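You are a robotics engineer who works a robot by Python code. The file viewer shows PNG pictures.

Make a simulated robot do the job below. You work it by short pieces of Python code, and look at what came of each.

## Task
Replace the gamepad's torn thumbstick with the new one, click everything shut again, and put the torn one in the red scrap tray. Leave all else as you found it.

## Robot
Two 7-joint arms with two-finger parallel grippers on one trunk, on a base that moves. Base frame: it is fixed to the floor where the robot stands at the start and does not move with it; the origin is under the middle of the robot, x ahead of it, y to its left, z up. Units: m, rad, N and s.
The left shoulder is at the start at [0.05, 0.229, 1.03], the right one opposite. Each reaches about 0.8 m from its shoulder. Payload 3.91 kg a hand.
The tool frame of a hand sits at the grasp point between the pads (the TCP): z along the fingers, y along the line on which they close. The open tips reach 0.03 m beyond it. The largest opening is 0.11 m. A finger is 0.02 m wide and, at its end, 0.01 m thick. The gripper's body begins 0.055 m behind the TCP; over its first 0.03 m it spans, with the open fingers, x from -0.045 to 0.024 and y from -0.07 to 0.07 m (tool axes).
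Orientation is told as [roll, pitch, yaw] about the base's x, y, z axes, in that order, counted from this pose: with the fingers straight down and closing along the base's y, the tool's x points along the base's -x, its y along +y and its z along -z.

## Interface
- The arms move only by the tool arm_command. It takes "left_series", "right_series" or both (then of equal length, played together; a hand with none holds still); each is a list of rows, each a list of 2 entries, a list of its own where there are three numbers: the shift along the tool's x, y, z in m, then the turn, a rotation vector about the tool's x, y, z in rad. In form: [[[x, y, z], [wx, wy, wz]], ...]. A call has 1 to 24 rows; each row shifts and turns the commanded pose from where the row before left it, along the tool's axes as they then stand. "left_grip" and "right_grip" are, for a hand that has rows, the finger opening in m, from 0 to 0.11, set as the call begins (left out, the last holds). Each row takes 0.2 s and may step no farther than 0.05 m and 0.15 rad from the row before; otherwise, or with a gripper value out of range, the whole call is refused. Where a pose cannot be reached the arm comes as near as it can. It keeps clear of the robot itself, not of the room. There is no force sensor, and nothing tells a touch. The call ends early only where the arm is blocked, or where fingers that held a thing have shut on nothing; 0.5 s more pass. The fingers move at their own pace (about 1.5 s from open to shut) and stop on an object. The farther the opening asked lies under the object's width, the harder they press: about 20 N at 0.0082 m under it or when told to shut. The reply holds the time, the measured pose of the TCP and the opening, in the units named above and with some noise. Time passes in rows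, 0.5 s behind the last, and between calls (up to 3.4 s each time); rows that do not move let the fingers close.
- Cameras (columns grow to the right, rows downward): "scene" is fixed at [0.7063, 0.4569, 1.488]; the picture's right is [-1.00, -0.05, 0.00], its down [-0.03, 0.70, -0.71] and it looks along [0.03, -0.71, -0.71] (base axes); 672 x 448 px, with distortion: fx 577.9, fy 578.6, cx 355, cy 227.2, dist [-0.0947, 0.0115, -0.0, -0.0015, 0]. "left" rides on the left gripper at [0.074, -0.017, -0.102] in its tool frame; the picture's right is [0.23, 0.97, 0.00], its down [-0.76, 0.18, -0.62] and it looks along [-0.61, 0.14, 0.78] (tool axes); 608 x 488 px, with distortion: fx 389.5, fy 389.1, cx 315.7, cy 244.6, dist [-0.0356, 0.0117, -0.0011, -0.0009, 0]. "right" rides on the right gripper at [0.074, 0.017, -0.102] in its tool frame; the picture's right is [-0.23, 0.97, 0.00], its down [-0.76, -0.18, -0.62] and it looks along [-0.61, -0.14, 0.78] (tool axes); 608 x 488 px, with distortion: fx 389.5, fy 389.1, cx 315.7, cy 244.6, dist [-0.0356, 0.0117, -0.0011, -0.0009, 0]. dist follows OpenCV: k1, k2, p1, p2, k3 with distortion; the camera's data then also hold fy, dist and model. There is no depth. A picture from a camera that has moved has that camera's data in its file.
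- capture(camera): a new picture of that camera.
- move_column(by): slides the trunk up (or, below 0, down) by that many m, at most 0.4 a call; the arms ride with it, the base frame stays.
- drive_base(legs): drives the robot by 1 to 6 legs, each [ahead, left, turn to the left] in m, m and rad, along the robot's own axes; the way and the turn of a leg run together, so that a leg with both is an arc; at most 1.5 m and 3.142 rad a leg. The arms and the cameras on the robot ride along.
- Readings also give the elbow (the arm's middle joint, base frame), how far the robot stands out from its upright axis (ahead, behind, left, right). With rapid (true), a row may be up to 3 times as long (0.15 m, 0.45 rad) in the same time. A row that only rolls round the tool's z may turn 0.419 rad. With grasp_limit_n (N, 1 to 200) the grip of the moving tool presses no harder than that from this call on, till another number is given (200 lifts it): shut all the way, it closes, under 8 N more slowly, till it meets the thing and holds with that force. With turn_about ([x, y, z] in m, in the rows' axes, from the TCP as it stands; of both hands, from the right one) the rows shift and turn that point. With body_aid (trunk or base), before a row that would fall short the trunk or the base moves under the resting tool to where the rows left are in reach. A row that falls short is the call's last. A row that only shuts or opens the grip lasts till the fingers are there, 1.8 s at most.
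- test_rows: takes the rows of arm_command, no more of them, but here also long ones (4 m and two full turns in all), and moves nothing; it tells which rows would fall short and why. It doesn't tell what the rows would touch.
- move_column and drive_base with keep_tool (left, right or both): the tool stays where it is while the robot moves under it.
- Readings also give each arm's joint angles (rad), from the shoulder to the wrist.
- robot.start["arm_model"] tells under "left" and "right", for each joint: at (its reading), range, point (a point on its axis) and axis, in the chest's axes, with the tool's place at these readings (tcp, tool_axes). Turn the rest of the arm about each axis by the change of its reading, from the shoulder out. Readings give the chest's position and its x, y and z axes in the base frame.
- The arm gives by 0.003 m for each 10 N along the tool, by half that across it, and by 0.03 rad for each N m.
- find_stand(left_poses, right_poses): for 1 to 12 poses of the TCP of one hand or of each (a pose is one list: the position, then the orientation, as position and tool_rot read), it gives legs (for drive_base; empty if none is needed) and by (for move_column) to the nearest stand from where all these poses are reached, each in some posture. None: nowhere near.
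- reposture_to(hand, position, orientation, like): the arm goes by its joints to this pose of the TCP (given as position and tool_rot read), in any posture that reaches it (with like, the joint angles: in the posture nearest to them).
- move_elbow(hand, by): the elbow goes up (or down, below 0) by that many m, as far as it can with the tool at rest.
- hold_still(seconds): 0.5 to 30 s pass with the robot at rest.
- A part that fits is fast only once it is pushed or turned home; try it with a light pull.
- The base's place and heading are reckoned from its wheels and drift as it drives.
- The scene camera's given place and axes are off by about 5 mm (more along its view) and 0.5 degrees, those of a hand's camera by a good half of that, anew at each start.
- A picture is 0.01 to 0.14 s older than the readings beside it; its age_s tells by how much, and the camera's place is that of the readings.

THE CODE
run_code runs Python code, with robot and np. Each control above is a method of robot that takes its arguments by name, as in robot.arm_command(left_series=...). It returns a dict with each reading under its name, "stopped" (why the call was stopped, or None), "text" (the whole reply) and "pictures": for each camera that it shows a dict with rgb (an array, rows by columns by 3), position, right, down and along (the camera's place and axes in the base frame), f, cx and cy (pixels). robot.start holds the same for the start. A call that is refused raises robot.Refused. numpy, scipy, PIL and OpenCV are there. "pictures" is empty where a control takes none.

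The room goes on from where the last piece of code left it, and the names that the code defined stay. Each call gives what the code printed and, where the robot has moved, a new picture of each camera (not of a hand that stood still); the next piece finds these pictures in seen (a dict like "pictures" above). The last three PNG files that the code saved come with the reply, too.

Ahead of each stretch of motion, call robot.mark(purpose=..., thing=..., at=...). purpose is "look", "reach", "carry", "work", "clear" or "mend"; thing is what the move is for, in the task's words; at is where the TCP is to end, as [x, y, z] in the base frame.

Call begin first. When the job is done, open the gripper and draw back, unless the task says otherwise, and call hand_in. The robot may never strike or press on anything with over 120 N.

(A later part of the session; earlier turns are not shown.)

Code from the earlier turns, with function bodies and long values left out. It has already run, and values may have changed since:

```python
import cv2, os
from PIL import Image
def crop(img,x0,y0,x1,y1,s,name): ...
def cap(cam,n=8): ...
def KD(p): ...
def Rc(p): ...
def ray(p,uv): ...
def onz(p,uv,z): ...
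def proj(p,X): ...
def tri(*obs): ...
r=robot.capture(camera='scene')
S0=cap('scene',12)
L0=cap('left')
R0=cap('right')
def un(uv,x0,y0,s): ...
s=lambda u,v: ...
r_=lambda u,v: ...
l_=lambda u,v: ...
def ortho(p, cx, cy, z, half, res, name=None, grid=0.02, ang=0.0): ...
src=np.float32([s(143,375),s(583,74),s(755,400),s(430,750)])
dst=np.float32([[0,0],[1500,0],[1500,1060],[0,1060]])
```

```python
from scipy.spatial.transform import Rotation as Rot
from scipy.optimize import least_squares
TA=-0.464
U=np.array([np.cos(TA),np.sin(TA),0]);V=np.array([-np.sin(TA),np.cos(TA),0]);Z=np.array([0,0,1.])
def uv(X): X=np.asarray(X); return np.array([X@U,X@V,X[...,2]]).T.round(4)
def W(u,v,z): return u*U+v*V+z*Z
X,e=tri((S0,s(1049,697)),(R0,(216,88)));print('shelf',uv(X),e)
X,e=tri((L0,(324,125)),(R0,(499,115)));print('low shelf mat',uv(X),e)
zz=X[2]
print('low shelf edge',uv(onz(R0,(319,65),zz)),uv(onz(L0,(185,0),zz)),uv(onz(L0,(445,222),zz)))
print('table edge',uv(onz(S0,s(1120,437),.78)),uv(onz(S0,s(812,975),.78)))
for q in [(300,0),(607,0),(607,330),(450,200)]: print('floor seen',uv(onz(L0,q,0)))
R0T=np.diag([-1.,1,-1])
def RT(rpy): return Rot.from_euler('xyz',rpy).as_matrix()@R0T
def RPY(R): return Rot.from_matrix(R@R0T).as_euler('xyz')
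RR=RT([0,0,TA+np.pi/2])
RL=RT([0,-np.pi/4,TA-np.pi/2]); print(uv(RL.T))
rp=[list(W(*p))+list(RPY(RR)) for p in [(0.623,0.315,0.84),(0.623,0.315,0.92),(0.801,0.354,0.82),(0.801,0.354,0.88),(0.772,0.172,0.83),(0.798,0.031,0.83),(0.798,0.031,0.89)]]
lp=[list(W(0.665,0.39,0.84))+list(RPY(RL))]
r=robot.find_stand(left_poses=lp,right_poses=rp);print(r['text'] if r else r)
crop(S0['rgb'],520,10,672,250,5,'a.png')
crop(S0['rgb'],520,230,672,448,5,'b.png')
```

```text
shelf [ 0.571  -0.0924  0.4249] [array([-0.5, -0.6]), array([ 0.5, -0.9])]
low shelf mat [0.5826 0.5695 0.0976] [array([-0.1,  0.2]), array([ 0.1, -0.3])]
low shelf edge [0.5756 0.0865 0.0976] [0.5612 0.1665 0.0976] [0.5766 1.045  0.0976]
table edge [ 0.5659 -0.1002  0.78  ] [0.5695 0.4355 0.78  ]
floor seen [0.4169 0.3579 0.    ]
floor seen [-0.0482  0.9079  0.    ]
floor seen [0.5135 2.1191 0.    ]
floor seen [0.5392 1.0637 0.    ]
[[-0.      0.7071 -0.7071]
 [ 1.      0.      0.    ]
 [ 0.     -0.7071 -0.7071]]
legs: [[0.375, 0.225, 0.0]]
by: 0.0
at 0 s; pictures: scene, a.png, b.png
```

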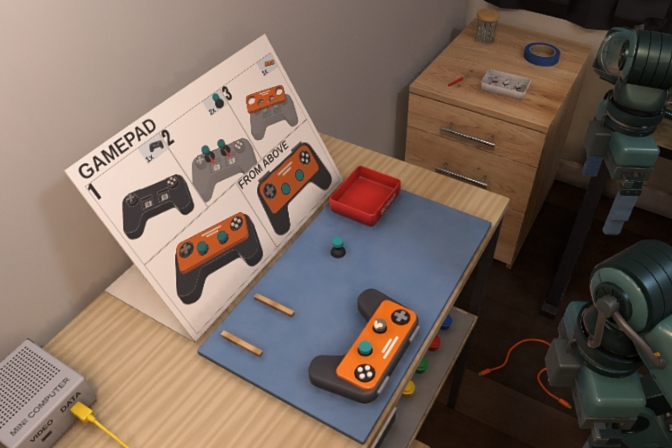

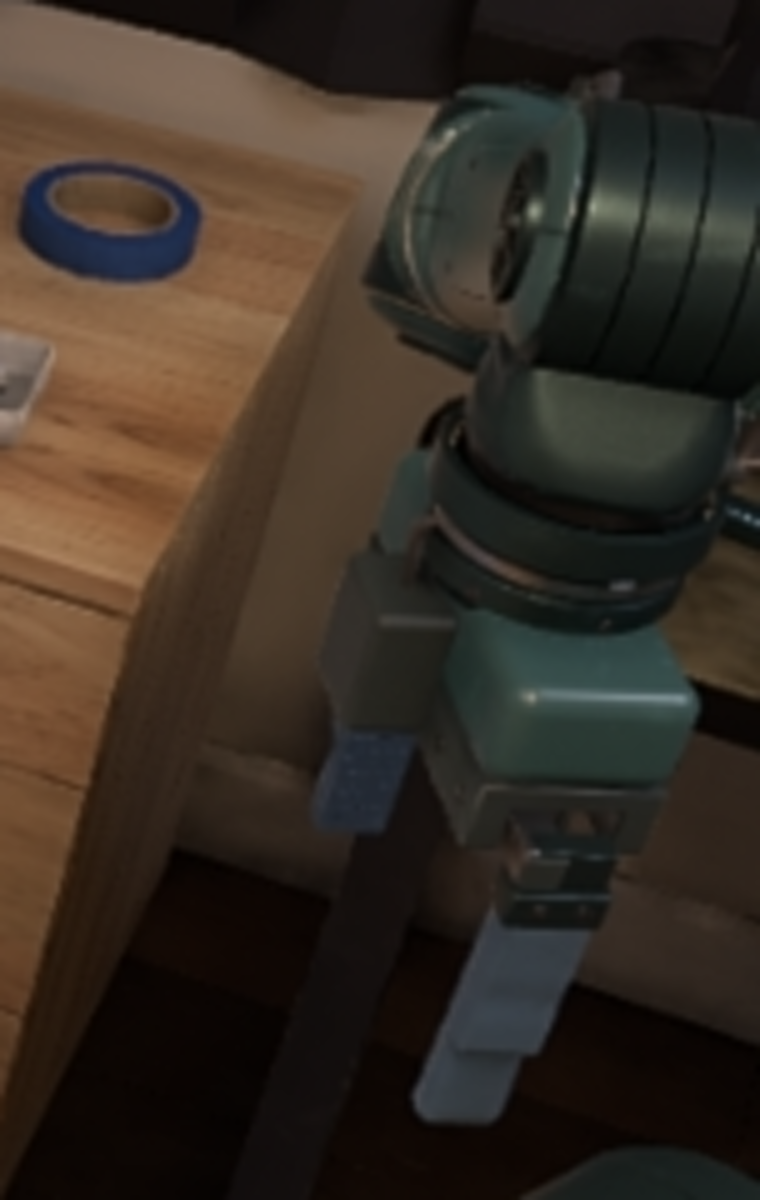

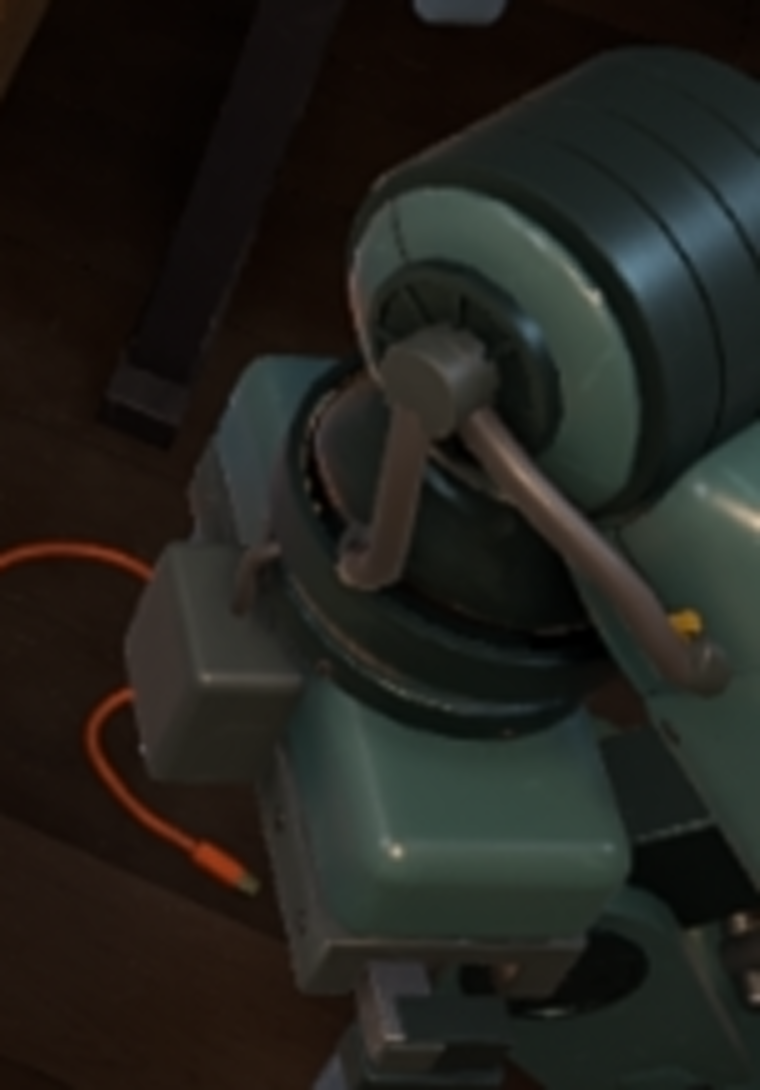

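```python
AM=robot.start['arm_model']
def fk(h,q,full=False):
    m=AM[h];R=np.eye(3);t=np.zeros(3);pts=[]
    for i in range(7):
        a=np.array(m['axis'][i]);a/=np.linalg.norm(a);p=np.array(m['point'][i])
        pts.append(R@p+t)
        Ri=Rot.from_rotvec(a*(q[i]-m['at'][i])).as_matrix()
        t=t+R@(p-Ri@p);R=R@Ri
    T=np.array(m['tool_axes']).T
    return (R@np.array(m['tcp'])+t,R@T,np.array(pts)) if full else (R@np.array(m['tcp'])+t,R@T)
def ik(h,p,R,q0,chest,head):
    Rb=Rot.from_euler('z',head).as_matrix();pl=Rb.T@(p-chest);Rl=Rb.T@R
    lo,hi=np.array(AM[h]['range']).T
    def f(q):
        a,b=fk(h,q);return np.r_[(a-pl)*10,Rot.from_matrix(b@Rl.T).as_rotvec()*2,0.02*(q-q0),0.05*np.maximum(0,.25-np.minimum(q-lo,hi-q))*4]
    s_=least_squares(f,np.clip(q0,lo+.02,hi-.02),bounds=(lo,hi))
    a,b,pts=fk(h,s_.x,True)
    return s_.x,np.linalg.norm(a-pl),pts@Rb.T+chest
for z in (0.15,0.25,0.35): print('base px',onz(S0,(640,412),z).round(3),onz(S0,(655,408),z).round(3),onz(S0,(622,440),z).round(3))
pts=[(0.623,0.315,0.84),(0.623,0.315,0.92),(0.801,0.354,0.82),(0.801,0.354,0.88),(0.772,0.172,0.83),(0.798,0.031,0.83),(0.798,0.031,0.89)]
for (bu,bv,hd,cz) in [(0.2,0.36,TA,1.03),(0.2,0.36,TA,1.13),(0.2,0.36,-0.25,1.13),(0.17,0.36,-0.15,1.13)]:
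    print(bu,bv,hd,cz)
    ch=W(bu,bv,cz)
    for p in pts:
        q,e,P_=ik('right',W(*p),RR,np.array([1.5,.5,-1.1,1.3,-1.4,1.7,2.2]),ch,hd);print(' R',p,q.round(2),round(e,4),uv(P_[3]))
    q,e,P_=ik('left',W(0.665,0.39,0.84),RL,np.array([1.4,.5,-1.1,1.5,1.4,-1.5,-0.5]),ch,hd);print(' L',q.round(2),round(e,4),uv(P_[3]))
```

```text
base px [ 0.012 -0.254  0.15 ] [-0.032 -0.266  0.15 ] [ 0.079 -0.178  0.15 ]
base px [ 0.064 -0.201  0.25 ] [ 0.023 -0.212  0.25 ] [ 0.126 -0.13   0.25 ]
base px [ 0.116 -0.148  0.35 ] [ 0.079 -0.158  0.35 ] [ 0.173 -0.083  0.35 ]
0.2 0.36 -0.464 1.03
 R (0.623, 0.315, 0.84) [ 1.35  0.38 -1.31  1.78 -1.74  1.78  2.91] 0.0002 [0.5384 0.0327 0.9697]
 R (0.623, 0.315, 0.92) [ 2.13  0.33 -1.99  1.74 -1.07  1.29  2.79] 0.0001 [0.5073 0.0471 1.1825]
 R (0.801, 0.354, 0.82) [ 1.49 -0.09 -1.43  0.6  -1.73  1.59  2.26] 0.0001 [0.5561 0.1794 1.0085]
 R (0.801, 0.354, 0.88) [ 1.59 -0.1  -1.4   0.59 -1.7   1.68  2.25] 0.0001 [0.5563 0.1816 1.0399]
 R (0.772, 0.172, 0.83) [ 1.43  0.51 -1.36  1.22 -1.74  1.66  2.26] 0.0 [ 0.5283 -0.0025  0.9955]
 R (0.798, 0.031, 0.83) [ 1.45  0.65 -1.35  0.98 -1.73  1.64  1.88] 0.0 [ 0.5067 -0.0418  1.0029]
 R (0.798, 0.031, 0.89) [ 1.55  0.64 -1.33  0.96 -1.72  1.75  1.88] 0.0 [ 0.5099 -0.0391  1.0298]
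 L [ 1.01  0.6  -1.    1.74  1.6  -1.21 -0.64] 0.0 [0.4811 0.75   0.8991]
0.2 0.36 -0.464 1.13
 R (0.623, 0.315, 0.84) [ 1.02  0.35 -1.21  1.72 -2.07  1.77  2.8 ] 0.0001 [0.5066 0.0424 0.9791]
 R (0.623, 0.315, 0.92) [ 1.27  0.38 -1.28  1.77 -1.81  1.79  2.9 ] 0.0002 [0.5339 0.0343 1.0491]
 R (0.801, 0.354, 0.82) [ 1.34 -0.18 -1.5   0.4  -1.76  1.41  2.16] 0.0003 [0.5437 0.2066 1.0629]
 R (0.801, 0.354, 0.88) [ 1.43 -0.11 -1.45  0.56 -1.76  1.52  2.24] 0.0001 [0.5532 0.1845 1.0889]
 R (0.772, 0.172, 0.83) [ 1.28  0.48 -1.42  1.14 -1.81  1.48  2.22] 0.0 [0.5233 0.0059 1.0516]
 R (0.798, 0.031, 0.83) [ 1.29  0.61 -1.39  0.89 -1.76  1.45  1.84] 0.0 [ 0.5064 -0.0301  1.0608]
 R (0.798, 0.031, 0.89) [ 1.38  0.64 -1.36  0.96 -1.75  1.56  1.87] 0.0 [ 0.5057 -0.0397  1.0859]
 L [ 0.86  0.58 -1.07  1.63  1.54 -1.06 -0.82] 0.0 [0.4601 0.744  0.9618]
0.2 0.36 -0.25 1.13
 R (0.623, 0.315, 0.84) [ 0.85  0.59 -1.04  1.93 -2.1   1.83  2.89] 0.0002 [0.5344 0.0355 0.9628]
 R (0.623, 0.315, 0.92) [ 1.12  0.63 -1.1   1.98 -1.84  1.88  3.  ] 0.0007 [0.5659 0.0322 1.0236]
 R (0.801, 0.354, 0.82) [ 1.29  0.3  -1.43  0.98 -1.82  1.46  2.45] 0.0 [0.5969 0.1364 1.0479]
 R (0.801, 0.354, 0.88) [ 1.37  0.33 -1.4   1.05 -1.78  1.57  2.49] 0.0 [0.6026 0.1281 1.0749]
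 R (0.772, 0.172, 0.83) [ 1.2   0.85 -1.35  1.43 -1.8   1.47  2.35] 0.0 [ 0.5459 -0.0233  1.0536]
 R (0.798, 0.031, 0.83) [ 1.19  1.01 -1.32  1.2  -1.73  1.42  1.96] 0.0 [ 0.5166 -0.0641  1.067 ]
 R (0.798, 0.031, 0.89) [ 1.28  1.05 -1.29  1.26 -1.72  1.56  1.98] 0.0 [ 0.5151 -0.0706  1.0869]
 L [ 0.94  0.27 -1.12  1.38  1.54 -1.16 -0.95] 0.0 [0.4302 0.7114 0.9571]
0.17 0.36 -0.15 1.13
 R (0.623, 0.315, 0.84) [ 0.82  0.7  -0.96  1.92 -2.08  1.81  2.86] 0.0002 [0.5251 0.0371 0.9692]
 R (0.623, 0.315, 0.92) [ 1.16  0.78 -1.13  1.97 -1.79  1.8   2.98] 0.0003 [0.5576 0.0287 1.0445]
 R (0.801, 0.354, 0.82) [ 1.28  0.41 -1.41  0.94 -1.81  1.45  2.41] 0.0 [0.5882 0.1453 1.0502]
 R (0.801, 0.354, 0.88) [ 1.37  0.44 -1.38  1.02 -1.78  1.56  2.45] 0.0 [0.5935 0.1364 1.0765]
 R (0.772, 0.172, 0.83) [ 1.18  0.94 -1.33  1.38 -1.78  1.45  2.31] 0.0 [ 0.5382 -0.0129  1.0596]
 R (0.798, 0.031, 0.83) [ 1.17  1.09 -1.31  1.13 -1.69  1.4   1.91] 0.0 [ 0.5129 -0.049   1.0722]
 R (0.798, 0.031, 0.89) [ 1.27  1.13 -1.28  1.19 -1.69  1.54  1.93] 0.0 [ 0.5104 -0.056   1.0914]
 L [ 1.    0.04 -1.11  1.07  1.56 -1.23 -1.12] 0.0 [0.4021 0.6703 0.9707]
at 0 s; pictures: none, as the robot has not moved
```

```python
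goal=W(0.19,0.38,0);th=-0.38
d=Rot.from_euler('z',-th/2).apply(goal)/(np.sin(th/2)/(th/2))
LEG=np.array([d[0],d[1],th]);print(LEG)
robot.mark(purpose='reach',thing='gamepad',at=[float(x) for x in goal+Rot.from_euler('z',th).apply([0.388,-0.153,0.986])])
st=robot.drive_base(legs=[list(LEG*0.45)]);print(st['text'])
```

```text
[ 0.28746079  0.31631327 -0.38      ]
t: 2.0
left_position: [0.6501, 0.208, 0.9516]
left_tool_rot: [-0.001, -0.001, -0.168]
left_gripper_width: 0.1102
left_joint angles: [1.484, 0.55, -1.086, 1.583, 1.496, -2.011, 0.997]
left_elbow: [0.5228, 0.4518, 1.0168]
right_position: [0.4984, -0.0815, 0.9867]
right_tool_rot: [0.005, -0.003, -0.169]
right_gripper_width: 0.1101
right_joint angles: [1.588, 0.677, -1.096, 1.951, -1.365, 2.011, -1.817]
right_elbow: [0.3724, -0.3211, 1.0429]
trunk travel left (down, up): [-0.25, 0.253]
robot x, y, heading: [0.1403, 0.1347, -0.165]
stands out: [0.535, 0.295, 0.449, 0.478]
chest position: [0.1416, 0.1337, 1.03]
chest axes: [[0.9859, -0.1672, 0.0003], [0.1672, 0.9859, 0.0002], [-0.0003, -0.0002, 1.0]]
at 2 s; pictures: scene, right, left
```

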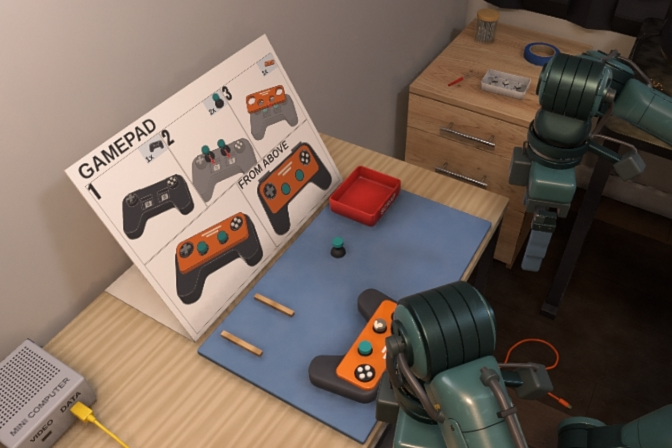

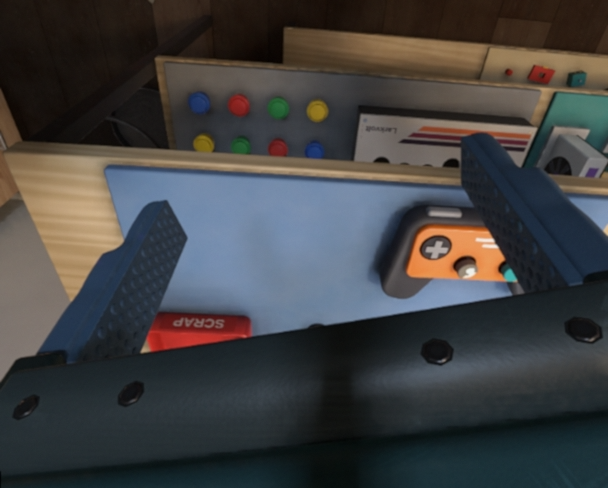

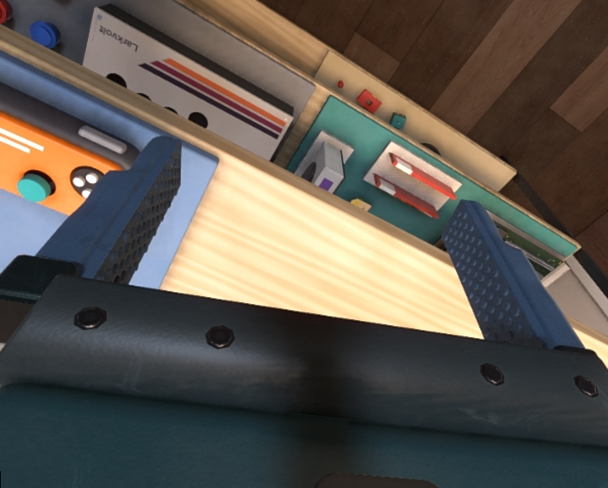

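```python
S1=cap('scene');L1=cap('left');R1=cap('right');st1=st
robot.mark(purpose='reach',thing='gamepad',at=[float(x) for x in goal+Rot.from_euler('z',th).apply([0.388,-0.153,0.986])])
st=robot.drive_base(legs=[list(LEG*0.55)]);print(st['text'])
S2=cap('scene');L2=cap('left');R2=cap('right');st2=st
print(uv(st['left_position']),uv(st['right_position']),uv(st['chest position']))
```

```text
t: 4.2
left_position: [0.8559, 0.2278, 0.9514]
left_tool_rot: [0.001, 0.0, -0.375]
left_gripper_width: 0.1102
left_joint angles: [1.484, 0.55, -1.086, 1.583, 1.496, -2.011, 0.997]
left_elbow: [0.784, 0.4885, 1.0156]
right_position: [0.6492, -0.0261, 0.986]
right_tool_rot: [0.004, -0.001, -0.376]
right_gripper_width: 0.1101
right_joint angles: [1.588, 0.677, -1.096, 1.951, -1.365, 2.011, -1.817]
right_elbow: [0.4756, -0.2338, 1.0434]
trunk travel left (down, up): [-0.25, 0.253]
robot x, y, heading: [0.3455, 0.2595, -0.371]
stands out: [0.535, 0.295, 0.449, 0.478]
chest position: [0.3446, 0.2581, 1.0295]
chest axes: [[0.9305, -0.3663, 0.0004], [0.3663, 0.9305, 0.0003], [-0.0005, -0.0002, 1.0]]
[0.6635 0.5868 0.9514] [0.5922 0.2672 0.986 ] [0.1927 0.385  1.0295]
at 4 s; pictures: scene, right, left
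```

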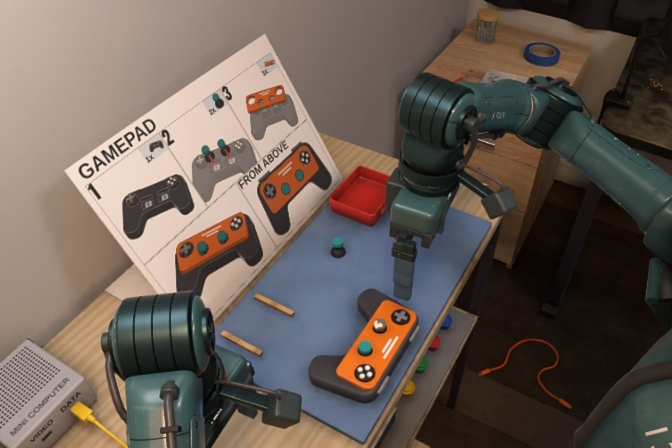

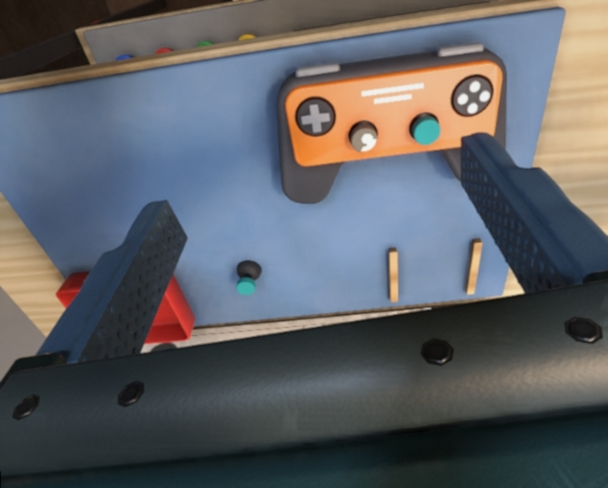

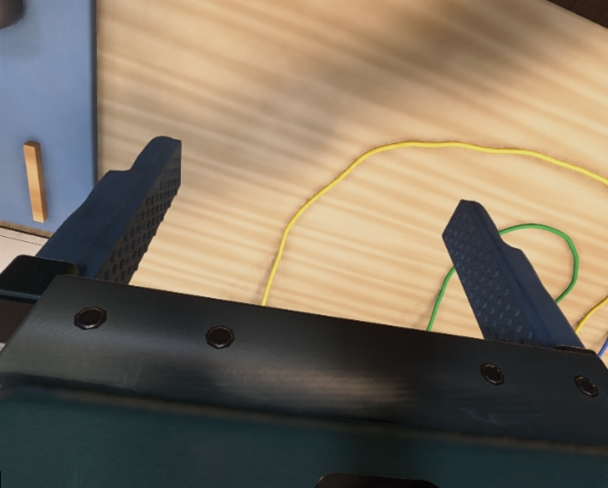

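```python
ps=[robot.capture(camera='right') for _ in range(4)]
print(ps[0].keys())
for p in ps: print(p['pictures']['right']['position'],p['pictures']['right']['along'])
crop(R2['rgb'],270,35,520,215,6,'a.png')
crop(R1['rgb'],370,190,530,310,8,'b.png')
crop(L1['rgb'],0,80,160,230,7,'c.png')
```

```text
dict_keys(['stopped', 'text', 'taken', 'pictures'])
[0.5873 0.016  1.0877] [ 0.5139 -0.3528 -0.7821]
[0.5873 0.016  1.0877] [ 0.5139 -0.3528 -0.7821]
[0.5873 0.016  1.0877] [ 0.5139 -0.3528 -0.7821]
[0.5873 0.016  1.0877] [ 0.5139 -0.3528 -0.7821]
at 4 s; pictures: a.png, b.png, c.png
```

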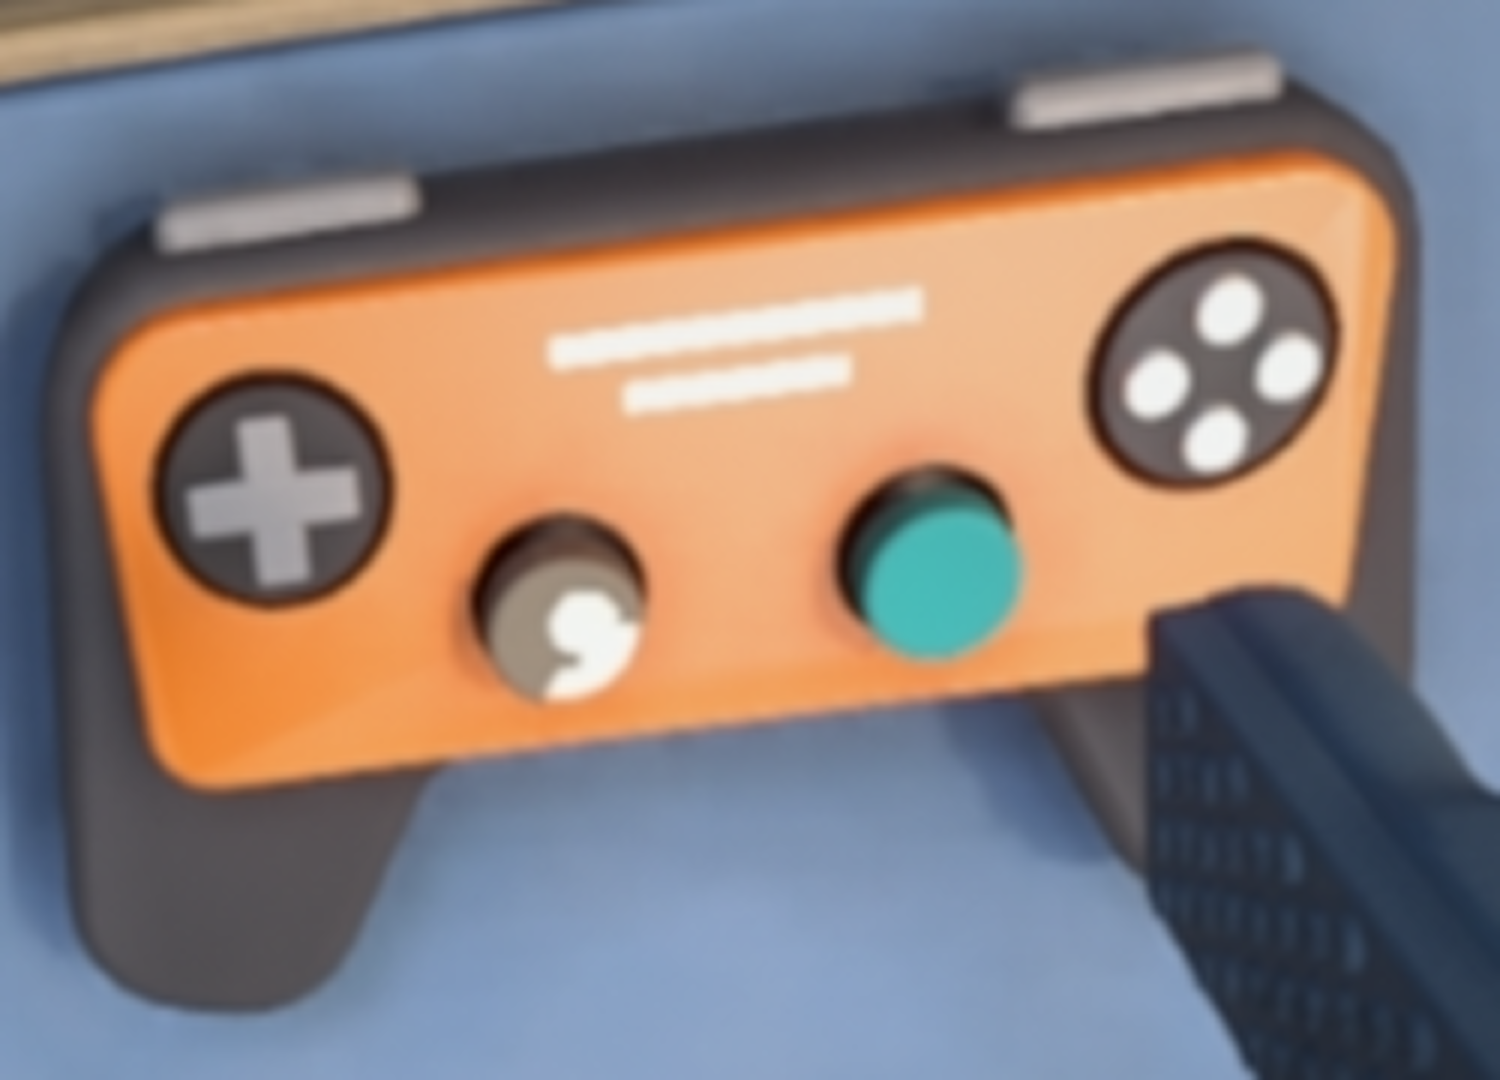

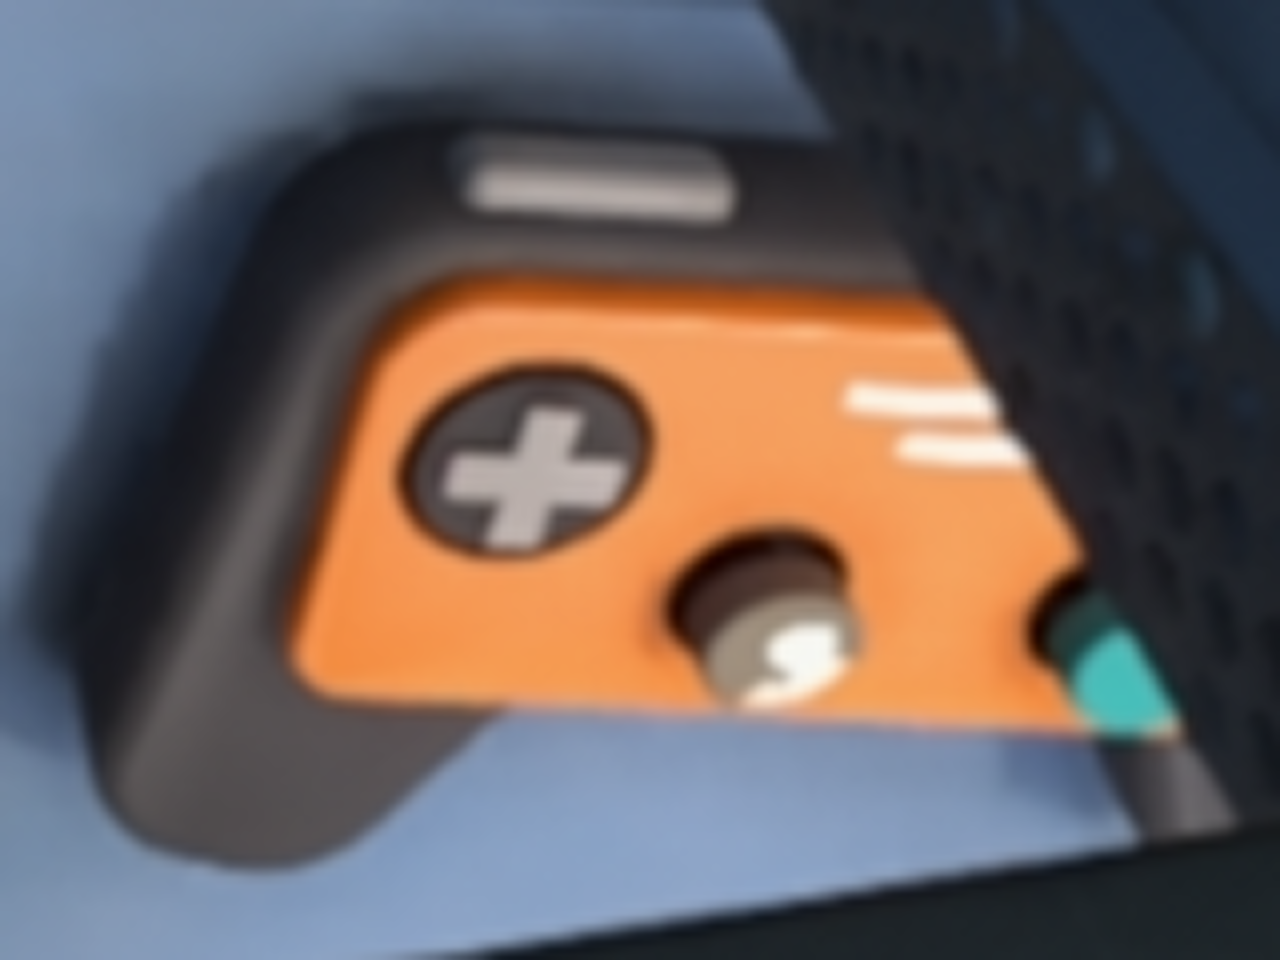

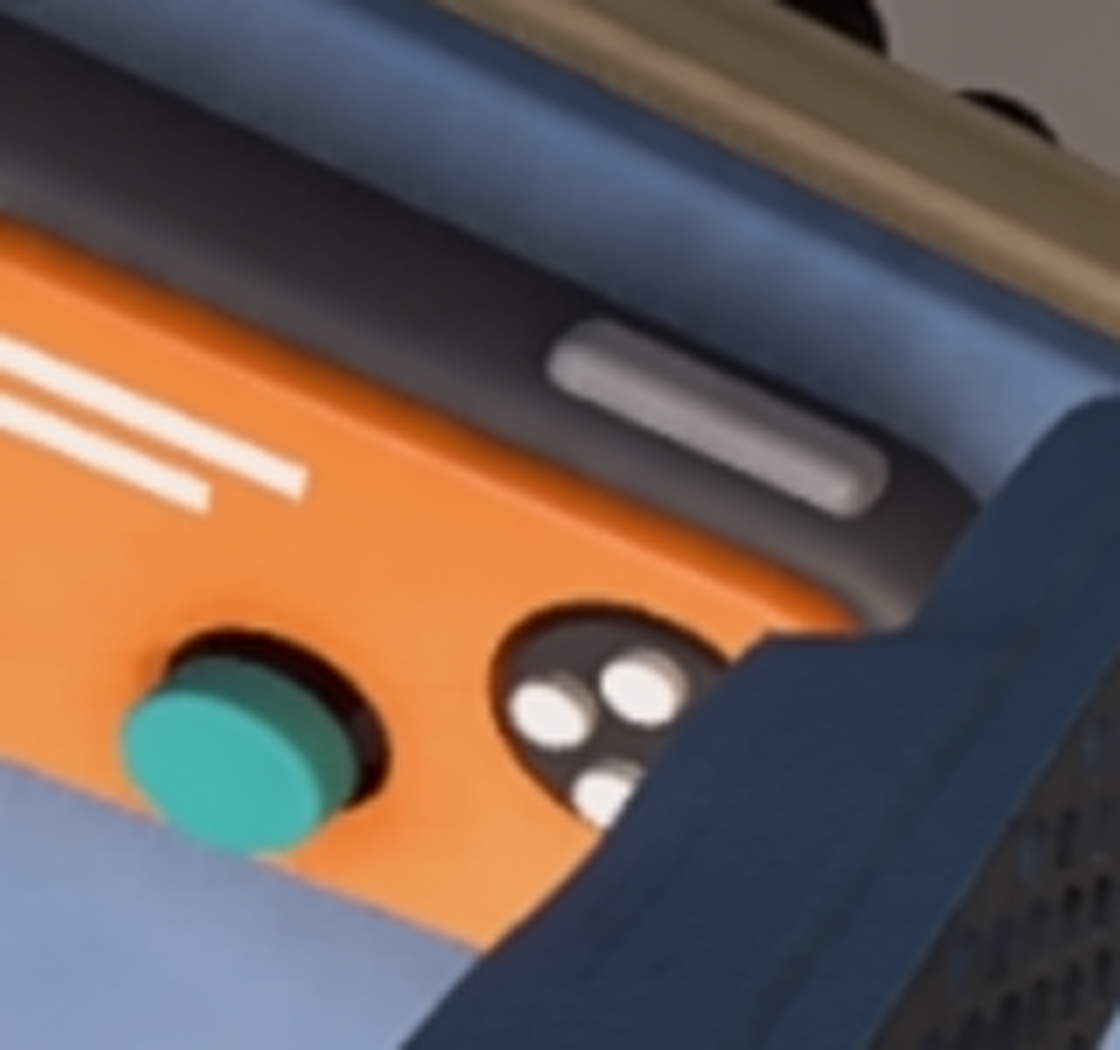

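```python
a0=lambda u,v: un((u,v),295,275,8)
r2=lambda u,v: un((u,v),270,35,6)
r1=lambda u,v: un((u,v),370,190,8)
l1=lambda u,v: un((u,v),0,80,7)
OBS={
'longR':dict(S0=a0(821,491),R2=r2(548,354),R1=r1(846,397)),
'longL':dict(S0=a0(710,669),R2=r2(923,302),L1=l1(305,485)),
'shortR':dict(S0=a0(768,510),R2=r2(623,399),R1=r1(897,447)),
'shortL':dict(S0=a0(700,620),R2=r2(851,368),L1=l1(210,499)),
'dpad':dict(S0=a0(846,328),R2=r2(274,502),R1=r1(535,480)),
'teal':dict(S0=a0(561,567),R2=r2(941,577),L1=l1(222,770)),
'torn':dict(S0=a0(680,391),R2=r2(564,631),R1=r1(783,650)),
'bN':dict(S0=a0(597,792),R2=r2(1229,311),L1=l1(639,690)),
'bR':dict(S0=a0(580,740),R2=r2(1157,385),L1=l1(549,714)),
'bF':dict(S0=a0(521,753),R2=r2(1216,440)),
'bL':dict(S0=a0(537,807),R2=r2(1289,368)),
'new':dict(S0=un((689,455),200,150,5),R2=(246,287.5)),
}
PV=dict(S0=S0,R1=R1,L1=L1,R2=R2,L2=L2)
for n,o in OBS.items():
    X,e=tri(*[(PV[k],q) for k,q in o.items()]);print(n,uv(X),e)
print(uv(onz(R2,(392.5,249),.79)),uv(onz(R2,(394,302),.79)),uv(onz(R2,(477,240),.79)),uv(onz(R2,(471,293),.79)))
c=W(0.623,0.315,0)
ortho(R2,c[0],c[1],0.818,0.1,0.0002,'a.png',0.01,TA)
crop(R2['rgb'],130,180,280,310,7,'b.png')
crop(R2['rgb'],440,120,560,230,8,'c.png')
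```

```text
longR [0.6029 0.2967 0.8223] [array([-1.1, -1.4]), array([ 0.7, -1.8]), array([ 0.3, -1.5])]
longL [0.6031 0.3386 0.8204] [array([-1.5, -0.2]), array([ 1. , -2.4]), array([-2.4, -1.5])]
shortR [0.6091 0.3046 0.8224] [array([-1.1, -1.5]), array([ 0.6, -1.6]), array([ 0.5, -1.7])]
shortL [0.6093 0.3308 0.8202] [array([-1.6, -0.3]), array([ 1. , -2.6]), array([-2.6, -1.5])]
dpad [0.6142 0.2646 0.8248] [array([-1.1, -1.8]), array([ 1. , -2.1]), array([ 0.3, -1.8])]
teal [0.6312 0.3392 0.8305] [array([-1.4, -0. ]), array([ 1.1, -2.1]), array([-2.9, -1.2])]
torn [0.6313 0.2957 0.8318] [array([-1.1, -1.7]), array([ 0.8, -2. ]), array([ 0.4, -1.6])]
bN [0.6071 0.3711 0.8246] [array([-1.5,  0. ]), array([ 1. , -2.7]), array([-2.7, -0.9])]
bR [0.6142 0.3639 0.8246] [array([-1.5,  0. ]), array([ 1. , -2.7]), array([-2.8, -0.9])]
bF [0.6209 0.3701 0.826 ] [array([-0.9, -0.8]), array([ 0.2, -2.4])]
bL [0.6139 0.3775 0.8257] [array([-0.9, -0.8]), array([ 0.2, -2.5])]
new [0.769  0.1763 0.8196] [array([-0.4, -1.9]), array([ 1.6, -2.9])]
[0.7694 0.319  0.79  ] [0.8464 0.3193 0.79  ] [0.7699 0.4013 0.79  ] [0.8446 0.4034 0.79  ]
at 4 s; pictures: a.png, b.png, c.png
```

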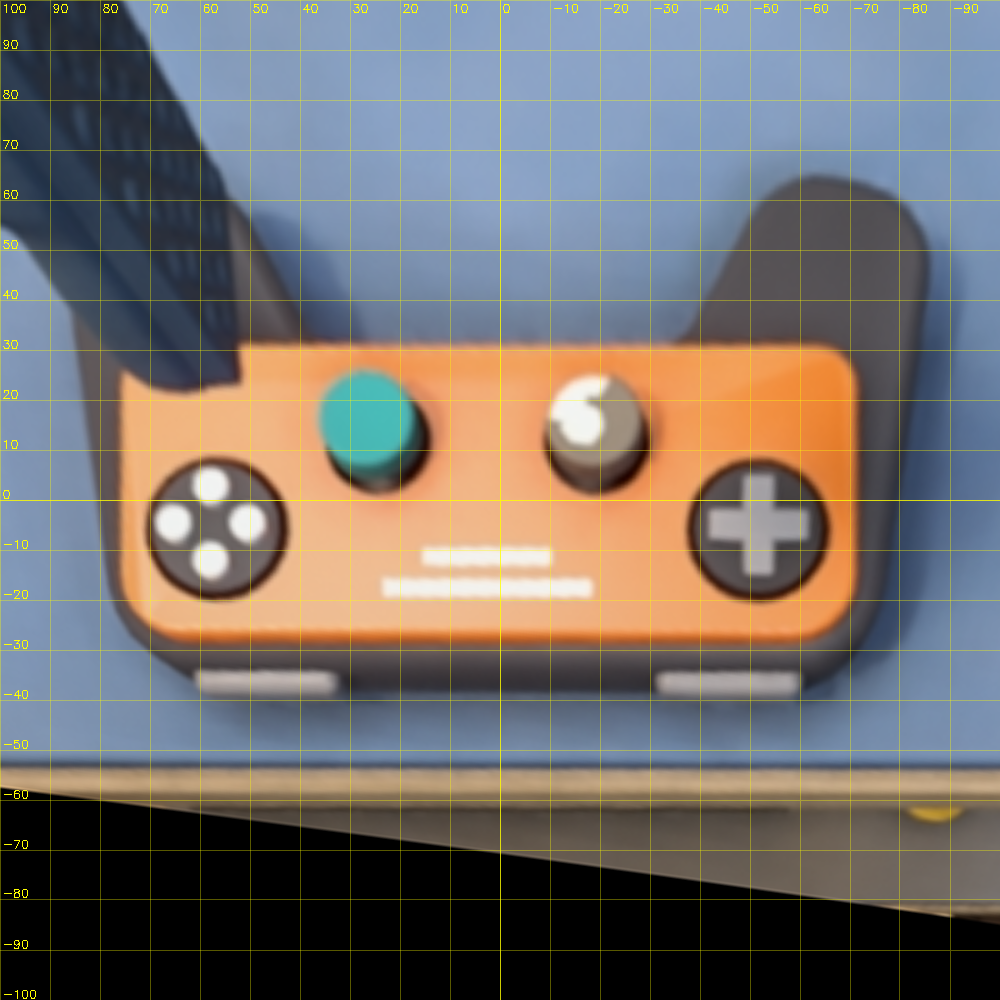

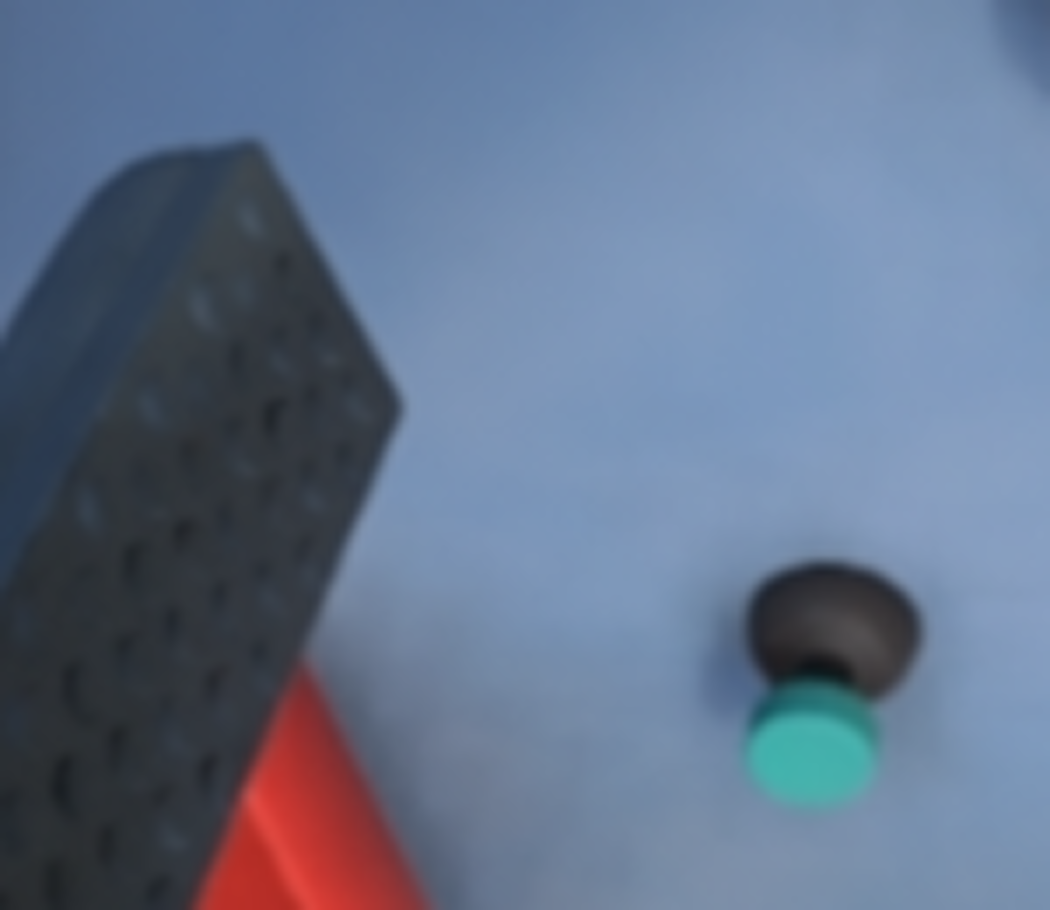

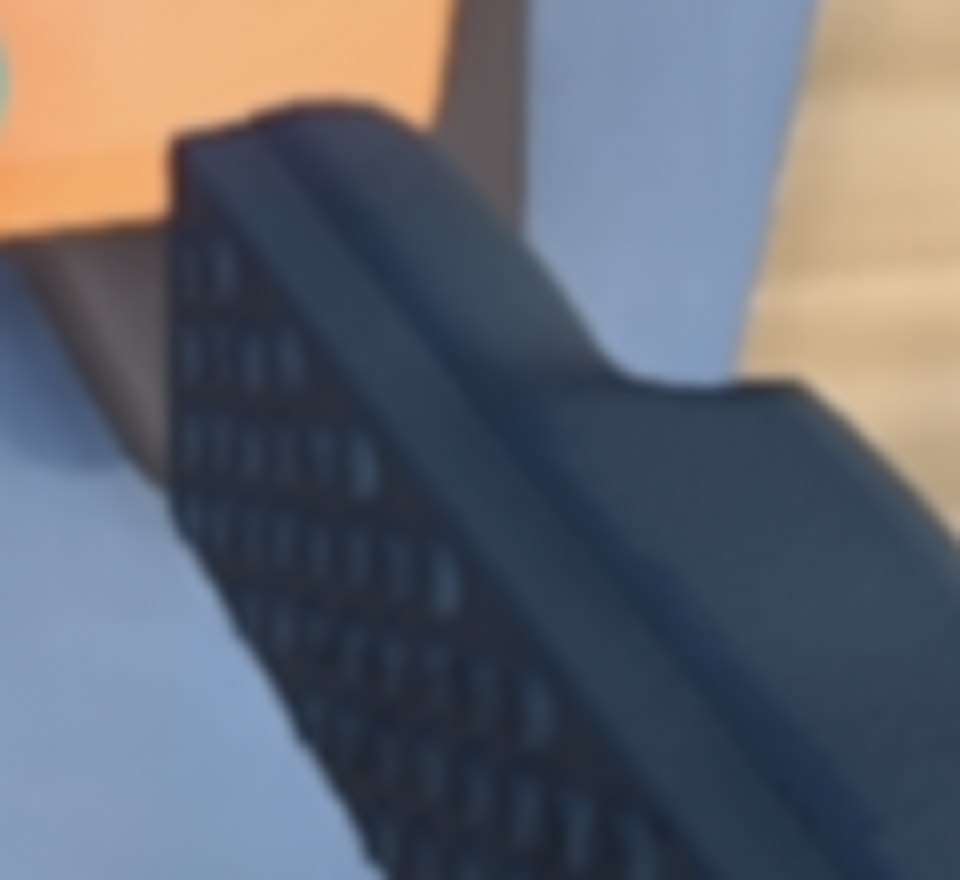

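```python
def pose(st,h): return np.array(st[h+'_position']),RT(st[h+'_tool_rot'])
for h,ps in (('right',(R0,R1,R2)),('left',(L0,L1,L2))):
    for s__,p in zip((robot.start,st1,st2),ps):
        t,R=pose(s__,h);print(h,(R.T@(p['position']-t)).round(4),(R.T@Rc(p)).T.round(4).ravel())
TIPR=[un((258,140),130,180,7),un((405,407),130,180,7),un((170,135),440,120,8),un((170,512),440,120,8)]
TIP3=np.array([[.01,-.055,.03],[-.01,-.055,.03],[.01,.055,.03],[-.01,.055,.03]])
t,R=pose(st2,'right')
print(proj(R2,TIP3@R.T+t).round(1));print(np.round(TIPR,1))
for h in ('left','right'):
  for s__ in (robot.start,st1,st2):
    a,b=fk(h,np.array(s__[h+'_joint angles']));C=np.array(s__['chest axes']).T
    print(h,(C@a+s__['chest position']-s__[h+'_position']).round(4),RPY(C@b).round(4),s__[h+'_tool_rot'])
ch=np.array(st['chest position']);hd=-0.375
for q0 in ([1.5,.5,-1.1,1.3,-1.4,1.7,2.2],[1.5,.5,-1.1,1.3,1.4,-1.7,-0.5]):
    for p in [(0.625,0.3176,0.845),(0.625,0.3176,0.90),(0.806,0.36,0.82),(0.806,0.36,0.88),(0.772,0.175,0.835),(0.798,0.035,0.84),(0.798,0.035,0.89)]:
        q,e,P_=ik('right',W(*p),RR,np.array(q0),ch,hd);print(' R',p,q.round(2),round(e,4),uv(P_[3]))
crop(L2['rgb'],120,120,220,220,8,'a.png')
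crop(L2['rgb'],420,180,520,280,8,'b.png')
```

```text
right [ 0.0725  0.017  -0.1016] [-2.257e-01  9.743e-01 -9.000e-04 -7.613e-01 -1.768e-01 -6.238e-01
 -6.079e-01 -1.400e-01  7.815e-01]
right [ 0.0721  0.0168 -0.1013] [-0.2278  0.9737  0.0038 -0.7632 -0.1761 -0.6217 -0.6047 -0.1445  0.7833]
right [ 0.0729  0.0168 -0.1017] [-0.2267  0.9739  0.0015 -0.762  -0.1763 -0.6232 -0.6068 -0.1426  0.7821]
left [ 0.073  -0.0171 -0.103 ] [ 0.2261  0.9742 -0.001  -0.7625  0.1764 -0.6225 -0.6062  0.1414  0.7826]
left [ 0.0742 -0.0167 -0.1024] [ 0.2275  0.9738 -0.0012 -0.7614  0.1771 -0.6236 -0.6071  0.1428  0.7817]
left [ 0.0725 -0.0184 -0.1018] [ 0.226   0.9741  0.0013 -0.7626  0.1778 -0.622  -0.6061  0.1396  0.7829]
[[173.5 189.6]
 [194.7 229.8]
 [462.7 128.3]
 [462.8 177.5]]
[[166.4 199.6]
 [187.4 237.7]
 [460.8 136.4]
 [460.8 183.6]]
left [-0.0004 -0.0004  0.0006] [ 0.0014 -0.0001 -0.0006] [0.001, -0.001, 0.002]
left [-0.0016  0.0001  0.0003] [ 0.0006  0.0011 -0.1694] [-0.001, -0.001, -0.168]
left [ 0.0001 -0.0011  0.0001] [ 0.0007  0.001  -0.3764] [0.001, 0.0, -0.375]
right [-0.0006  0.0001 -0.0007] [ 0.0022 -0.0017 -0.0011] [0.002, -0.001, -0.002]
right [-0.0002 -0.     -0.0009] [ 0.0024 -0.002  -0.1691] [0.005, -0.003, -0.169]
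right [ 0.0002  0.0002 -0.0007] [ 0.0025 -0.0021 -0.3761] [0.004, -0.001, -0.376]
 R (0.625, 0.3176, 0.845) [ 1.35  0.57 -1.29  1.87 -1.7   1.78  2.92] 0.0002 [0.5413 0.0349 0.9755]
 R (0.625, 0.3176, 0.9) [ 2.17  0.48 -2.11  1.85 -1.1   1.24  2.8 ] 0.0001 [0.5123 0.0538 1.1801]
 R (0.806, 0.36, 0.82) [ 1.47  0.12 -1.41  0.79 -1.74  1.61  2.32] 0.0 [0.5721 0.171  1.0028]
 R (0.806, 0.36, 0.88) [ 1.57  0.11 -1.39  0.78 -1.7   1.7   2.31] 0.0 [0.5732 0.1731 1.0336]
 R (0.772, 0.175, 0.835) [ 1.41  0.69 -1.32  1.3  -1.73  1.68  2.25] 0.0 [0.5275 0.0025 0.995 ]
 R (0.798, 0.035, 0.84) [ 1.44  0.82 -1.32  1.04 -1.73  1.66  1.86] 0.0 [ 0.5056 -0.0309  1.0055]
 R (0.798, 0.035, 0.89) [ 1.54  0.81 -1.31  1.02 -1.71  1.76  1.85] 0.0 [ 0.5088 -0.0283  1.0271]
 R (0.625, 0.3176, 0.845) [ 1.37  0.57 -1.32  1.87  1.45 -1.76 -0.22] 0.0 [0.5419 0.0338 0.9813]
 R (0.625, 0.3176, 0.9) [ 1.56  0.58 -1.37  1.85  1.62 -1.76 -0.2 ] 0.0 [0.5459 0.0335 1.0319]
 R (0.806, 0.36, 0.82) [ 1.43  0.11 -1.3   0.79  1.29 -1.65 -0.84] 0.0 [0.5708 0.1735 0.9912]
 R (0.806, 0.36, 0.88) [ 1.53  0.1  -1.26  0.78  1.32 -1.75 -0.84] 0.0 [0.573  0.1761 1.0219]
 R (0.772, 0.175, 0.835) [ 1.36  0.68 -1.23  1.3   1.36 -1.72 -0.9 ] 0.0 [0.5274 0.0052 0.9835]
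 R (0.798, 0.035, 0.84) [ 1.39  0.81 -1.21  1.04  1.35 -1.7  -1.29] 0.0 [ 0.5061 -0.0287  0.9958]
 R (0.798, 0.035, 0.89) [ 1.53  0.81 -1.3   1.02  1.42 -1.76 -1.29] 0.0 [ 0.509  -0.028   1.0259]
at 4 s; pictures: a.png, b.png
```

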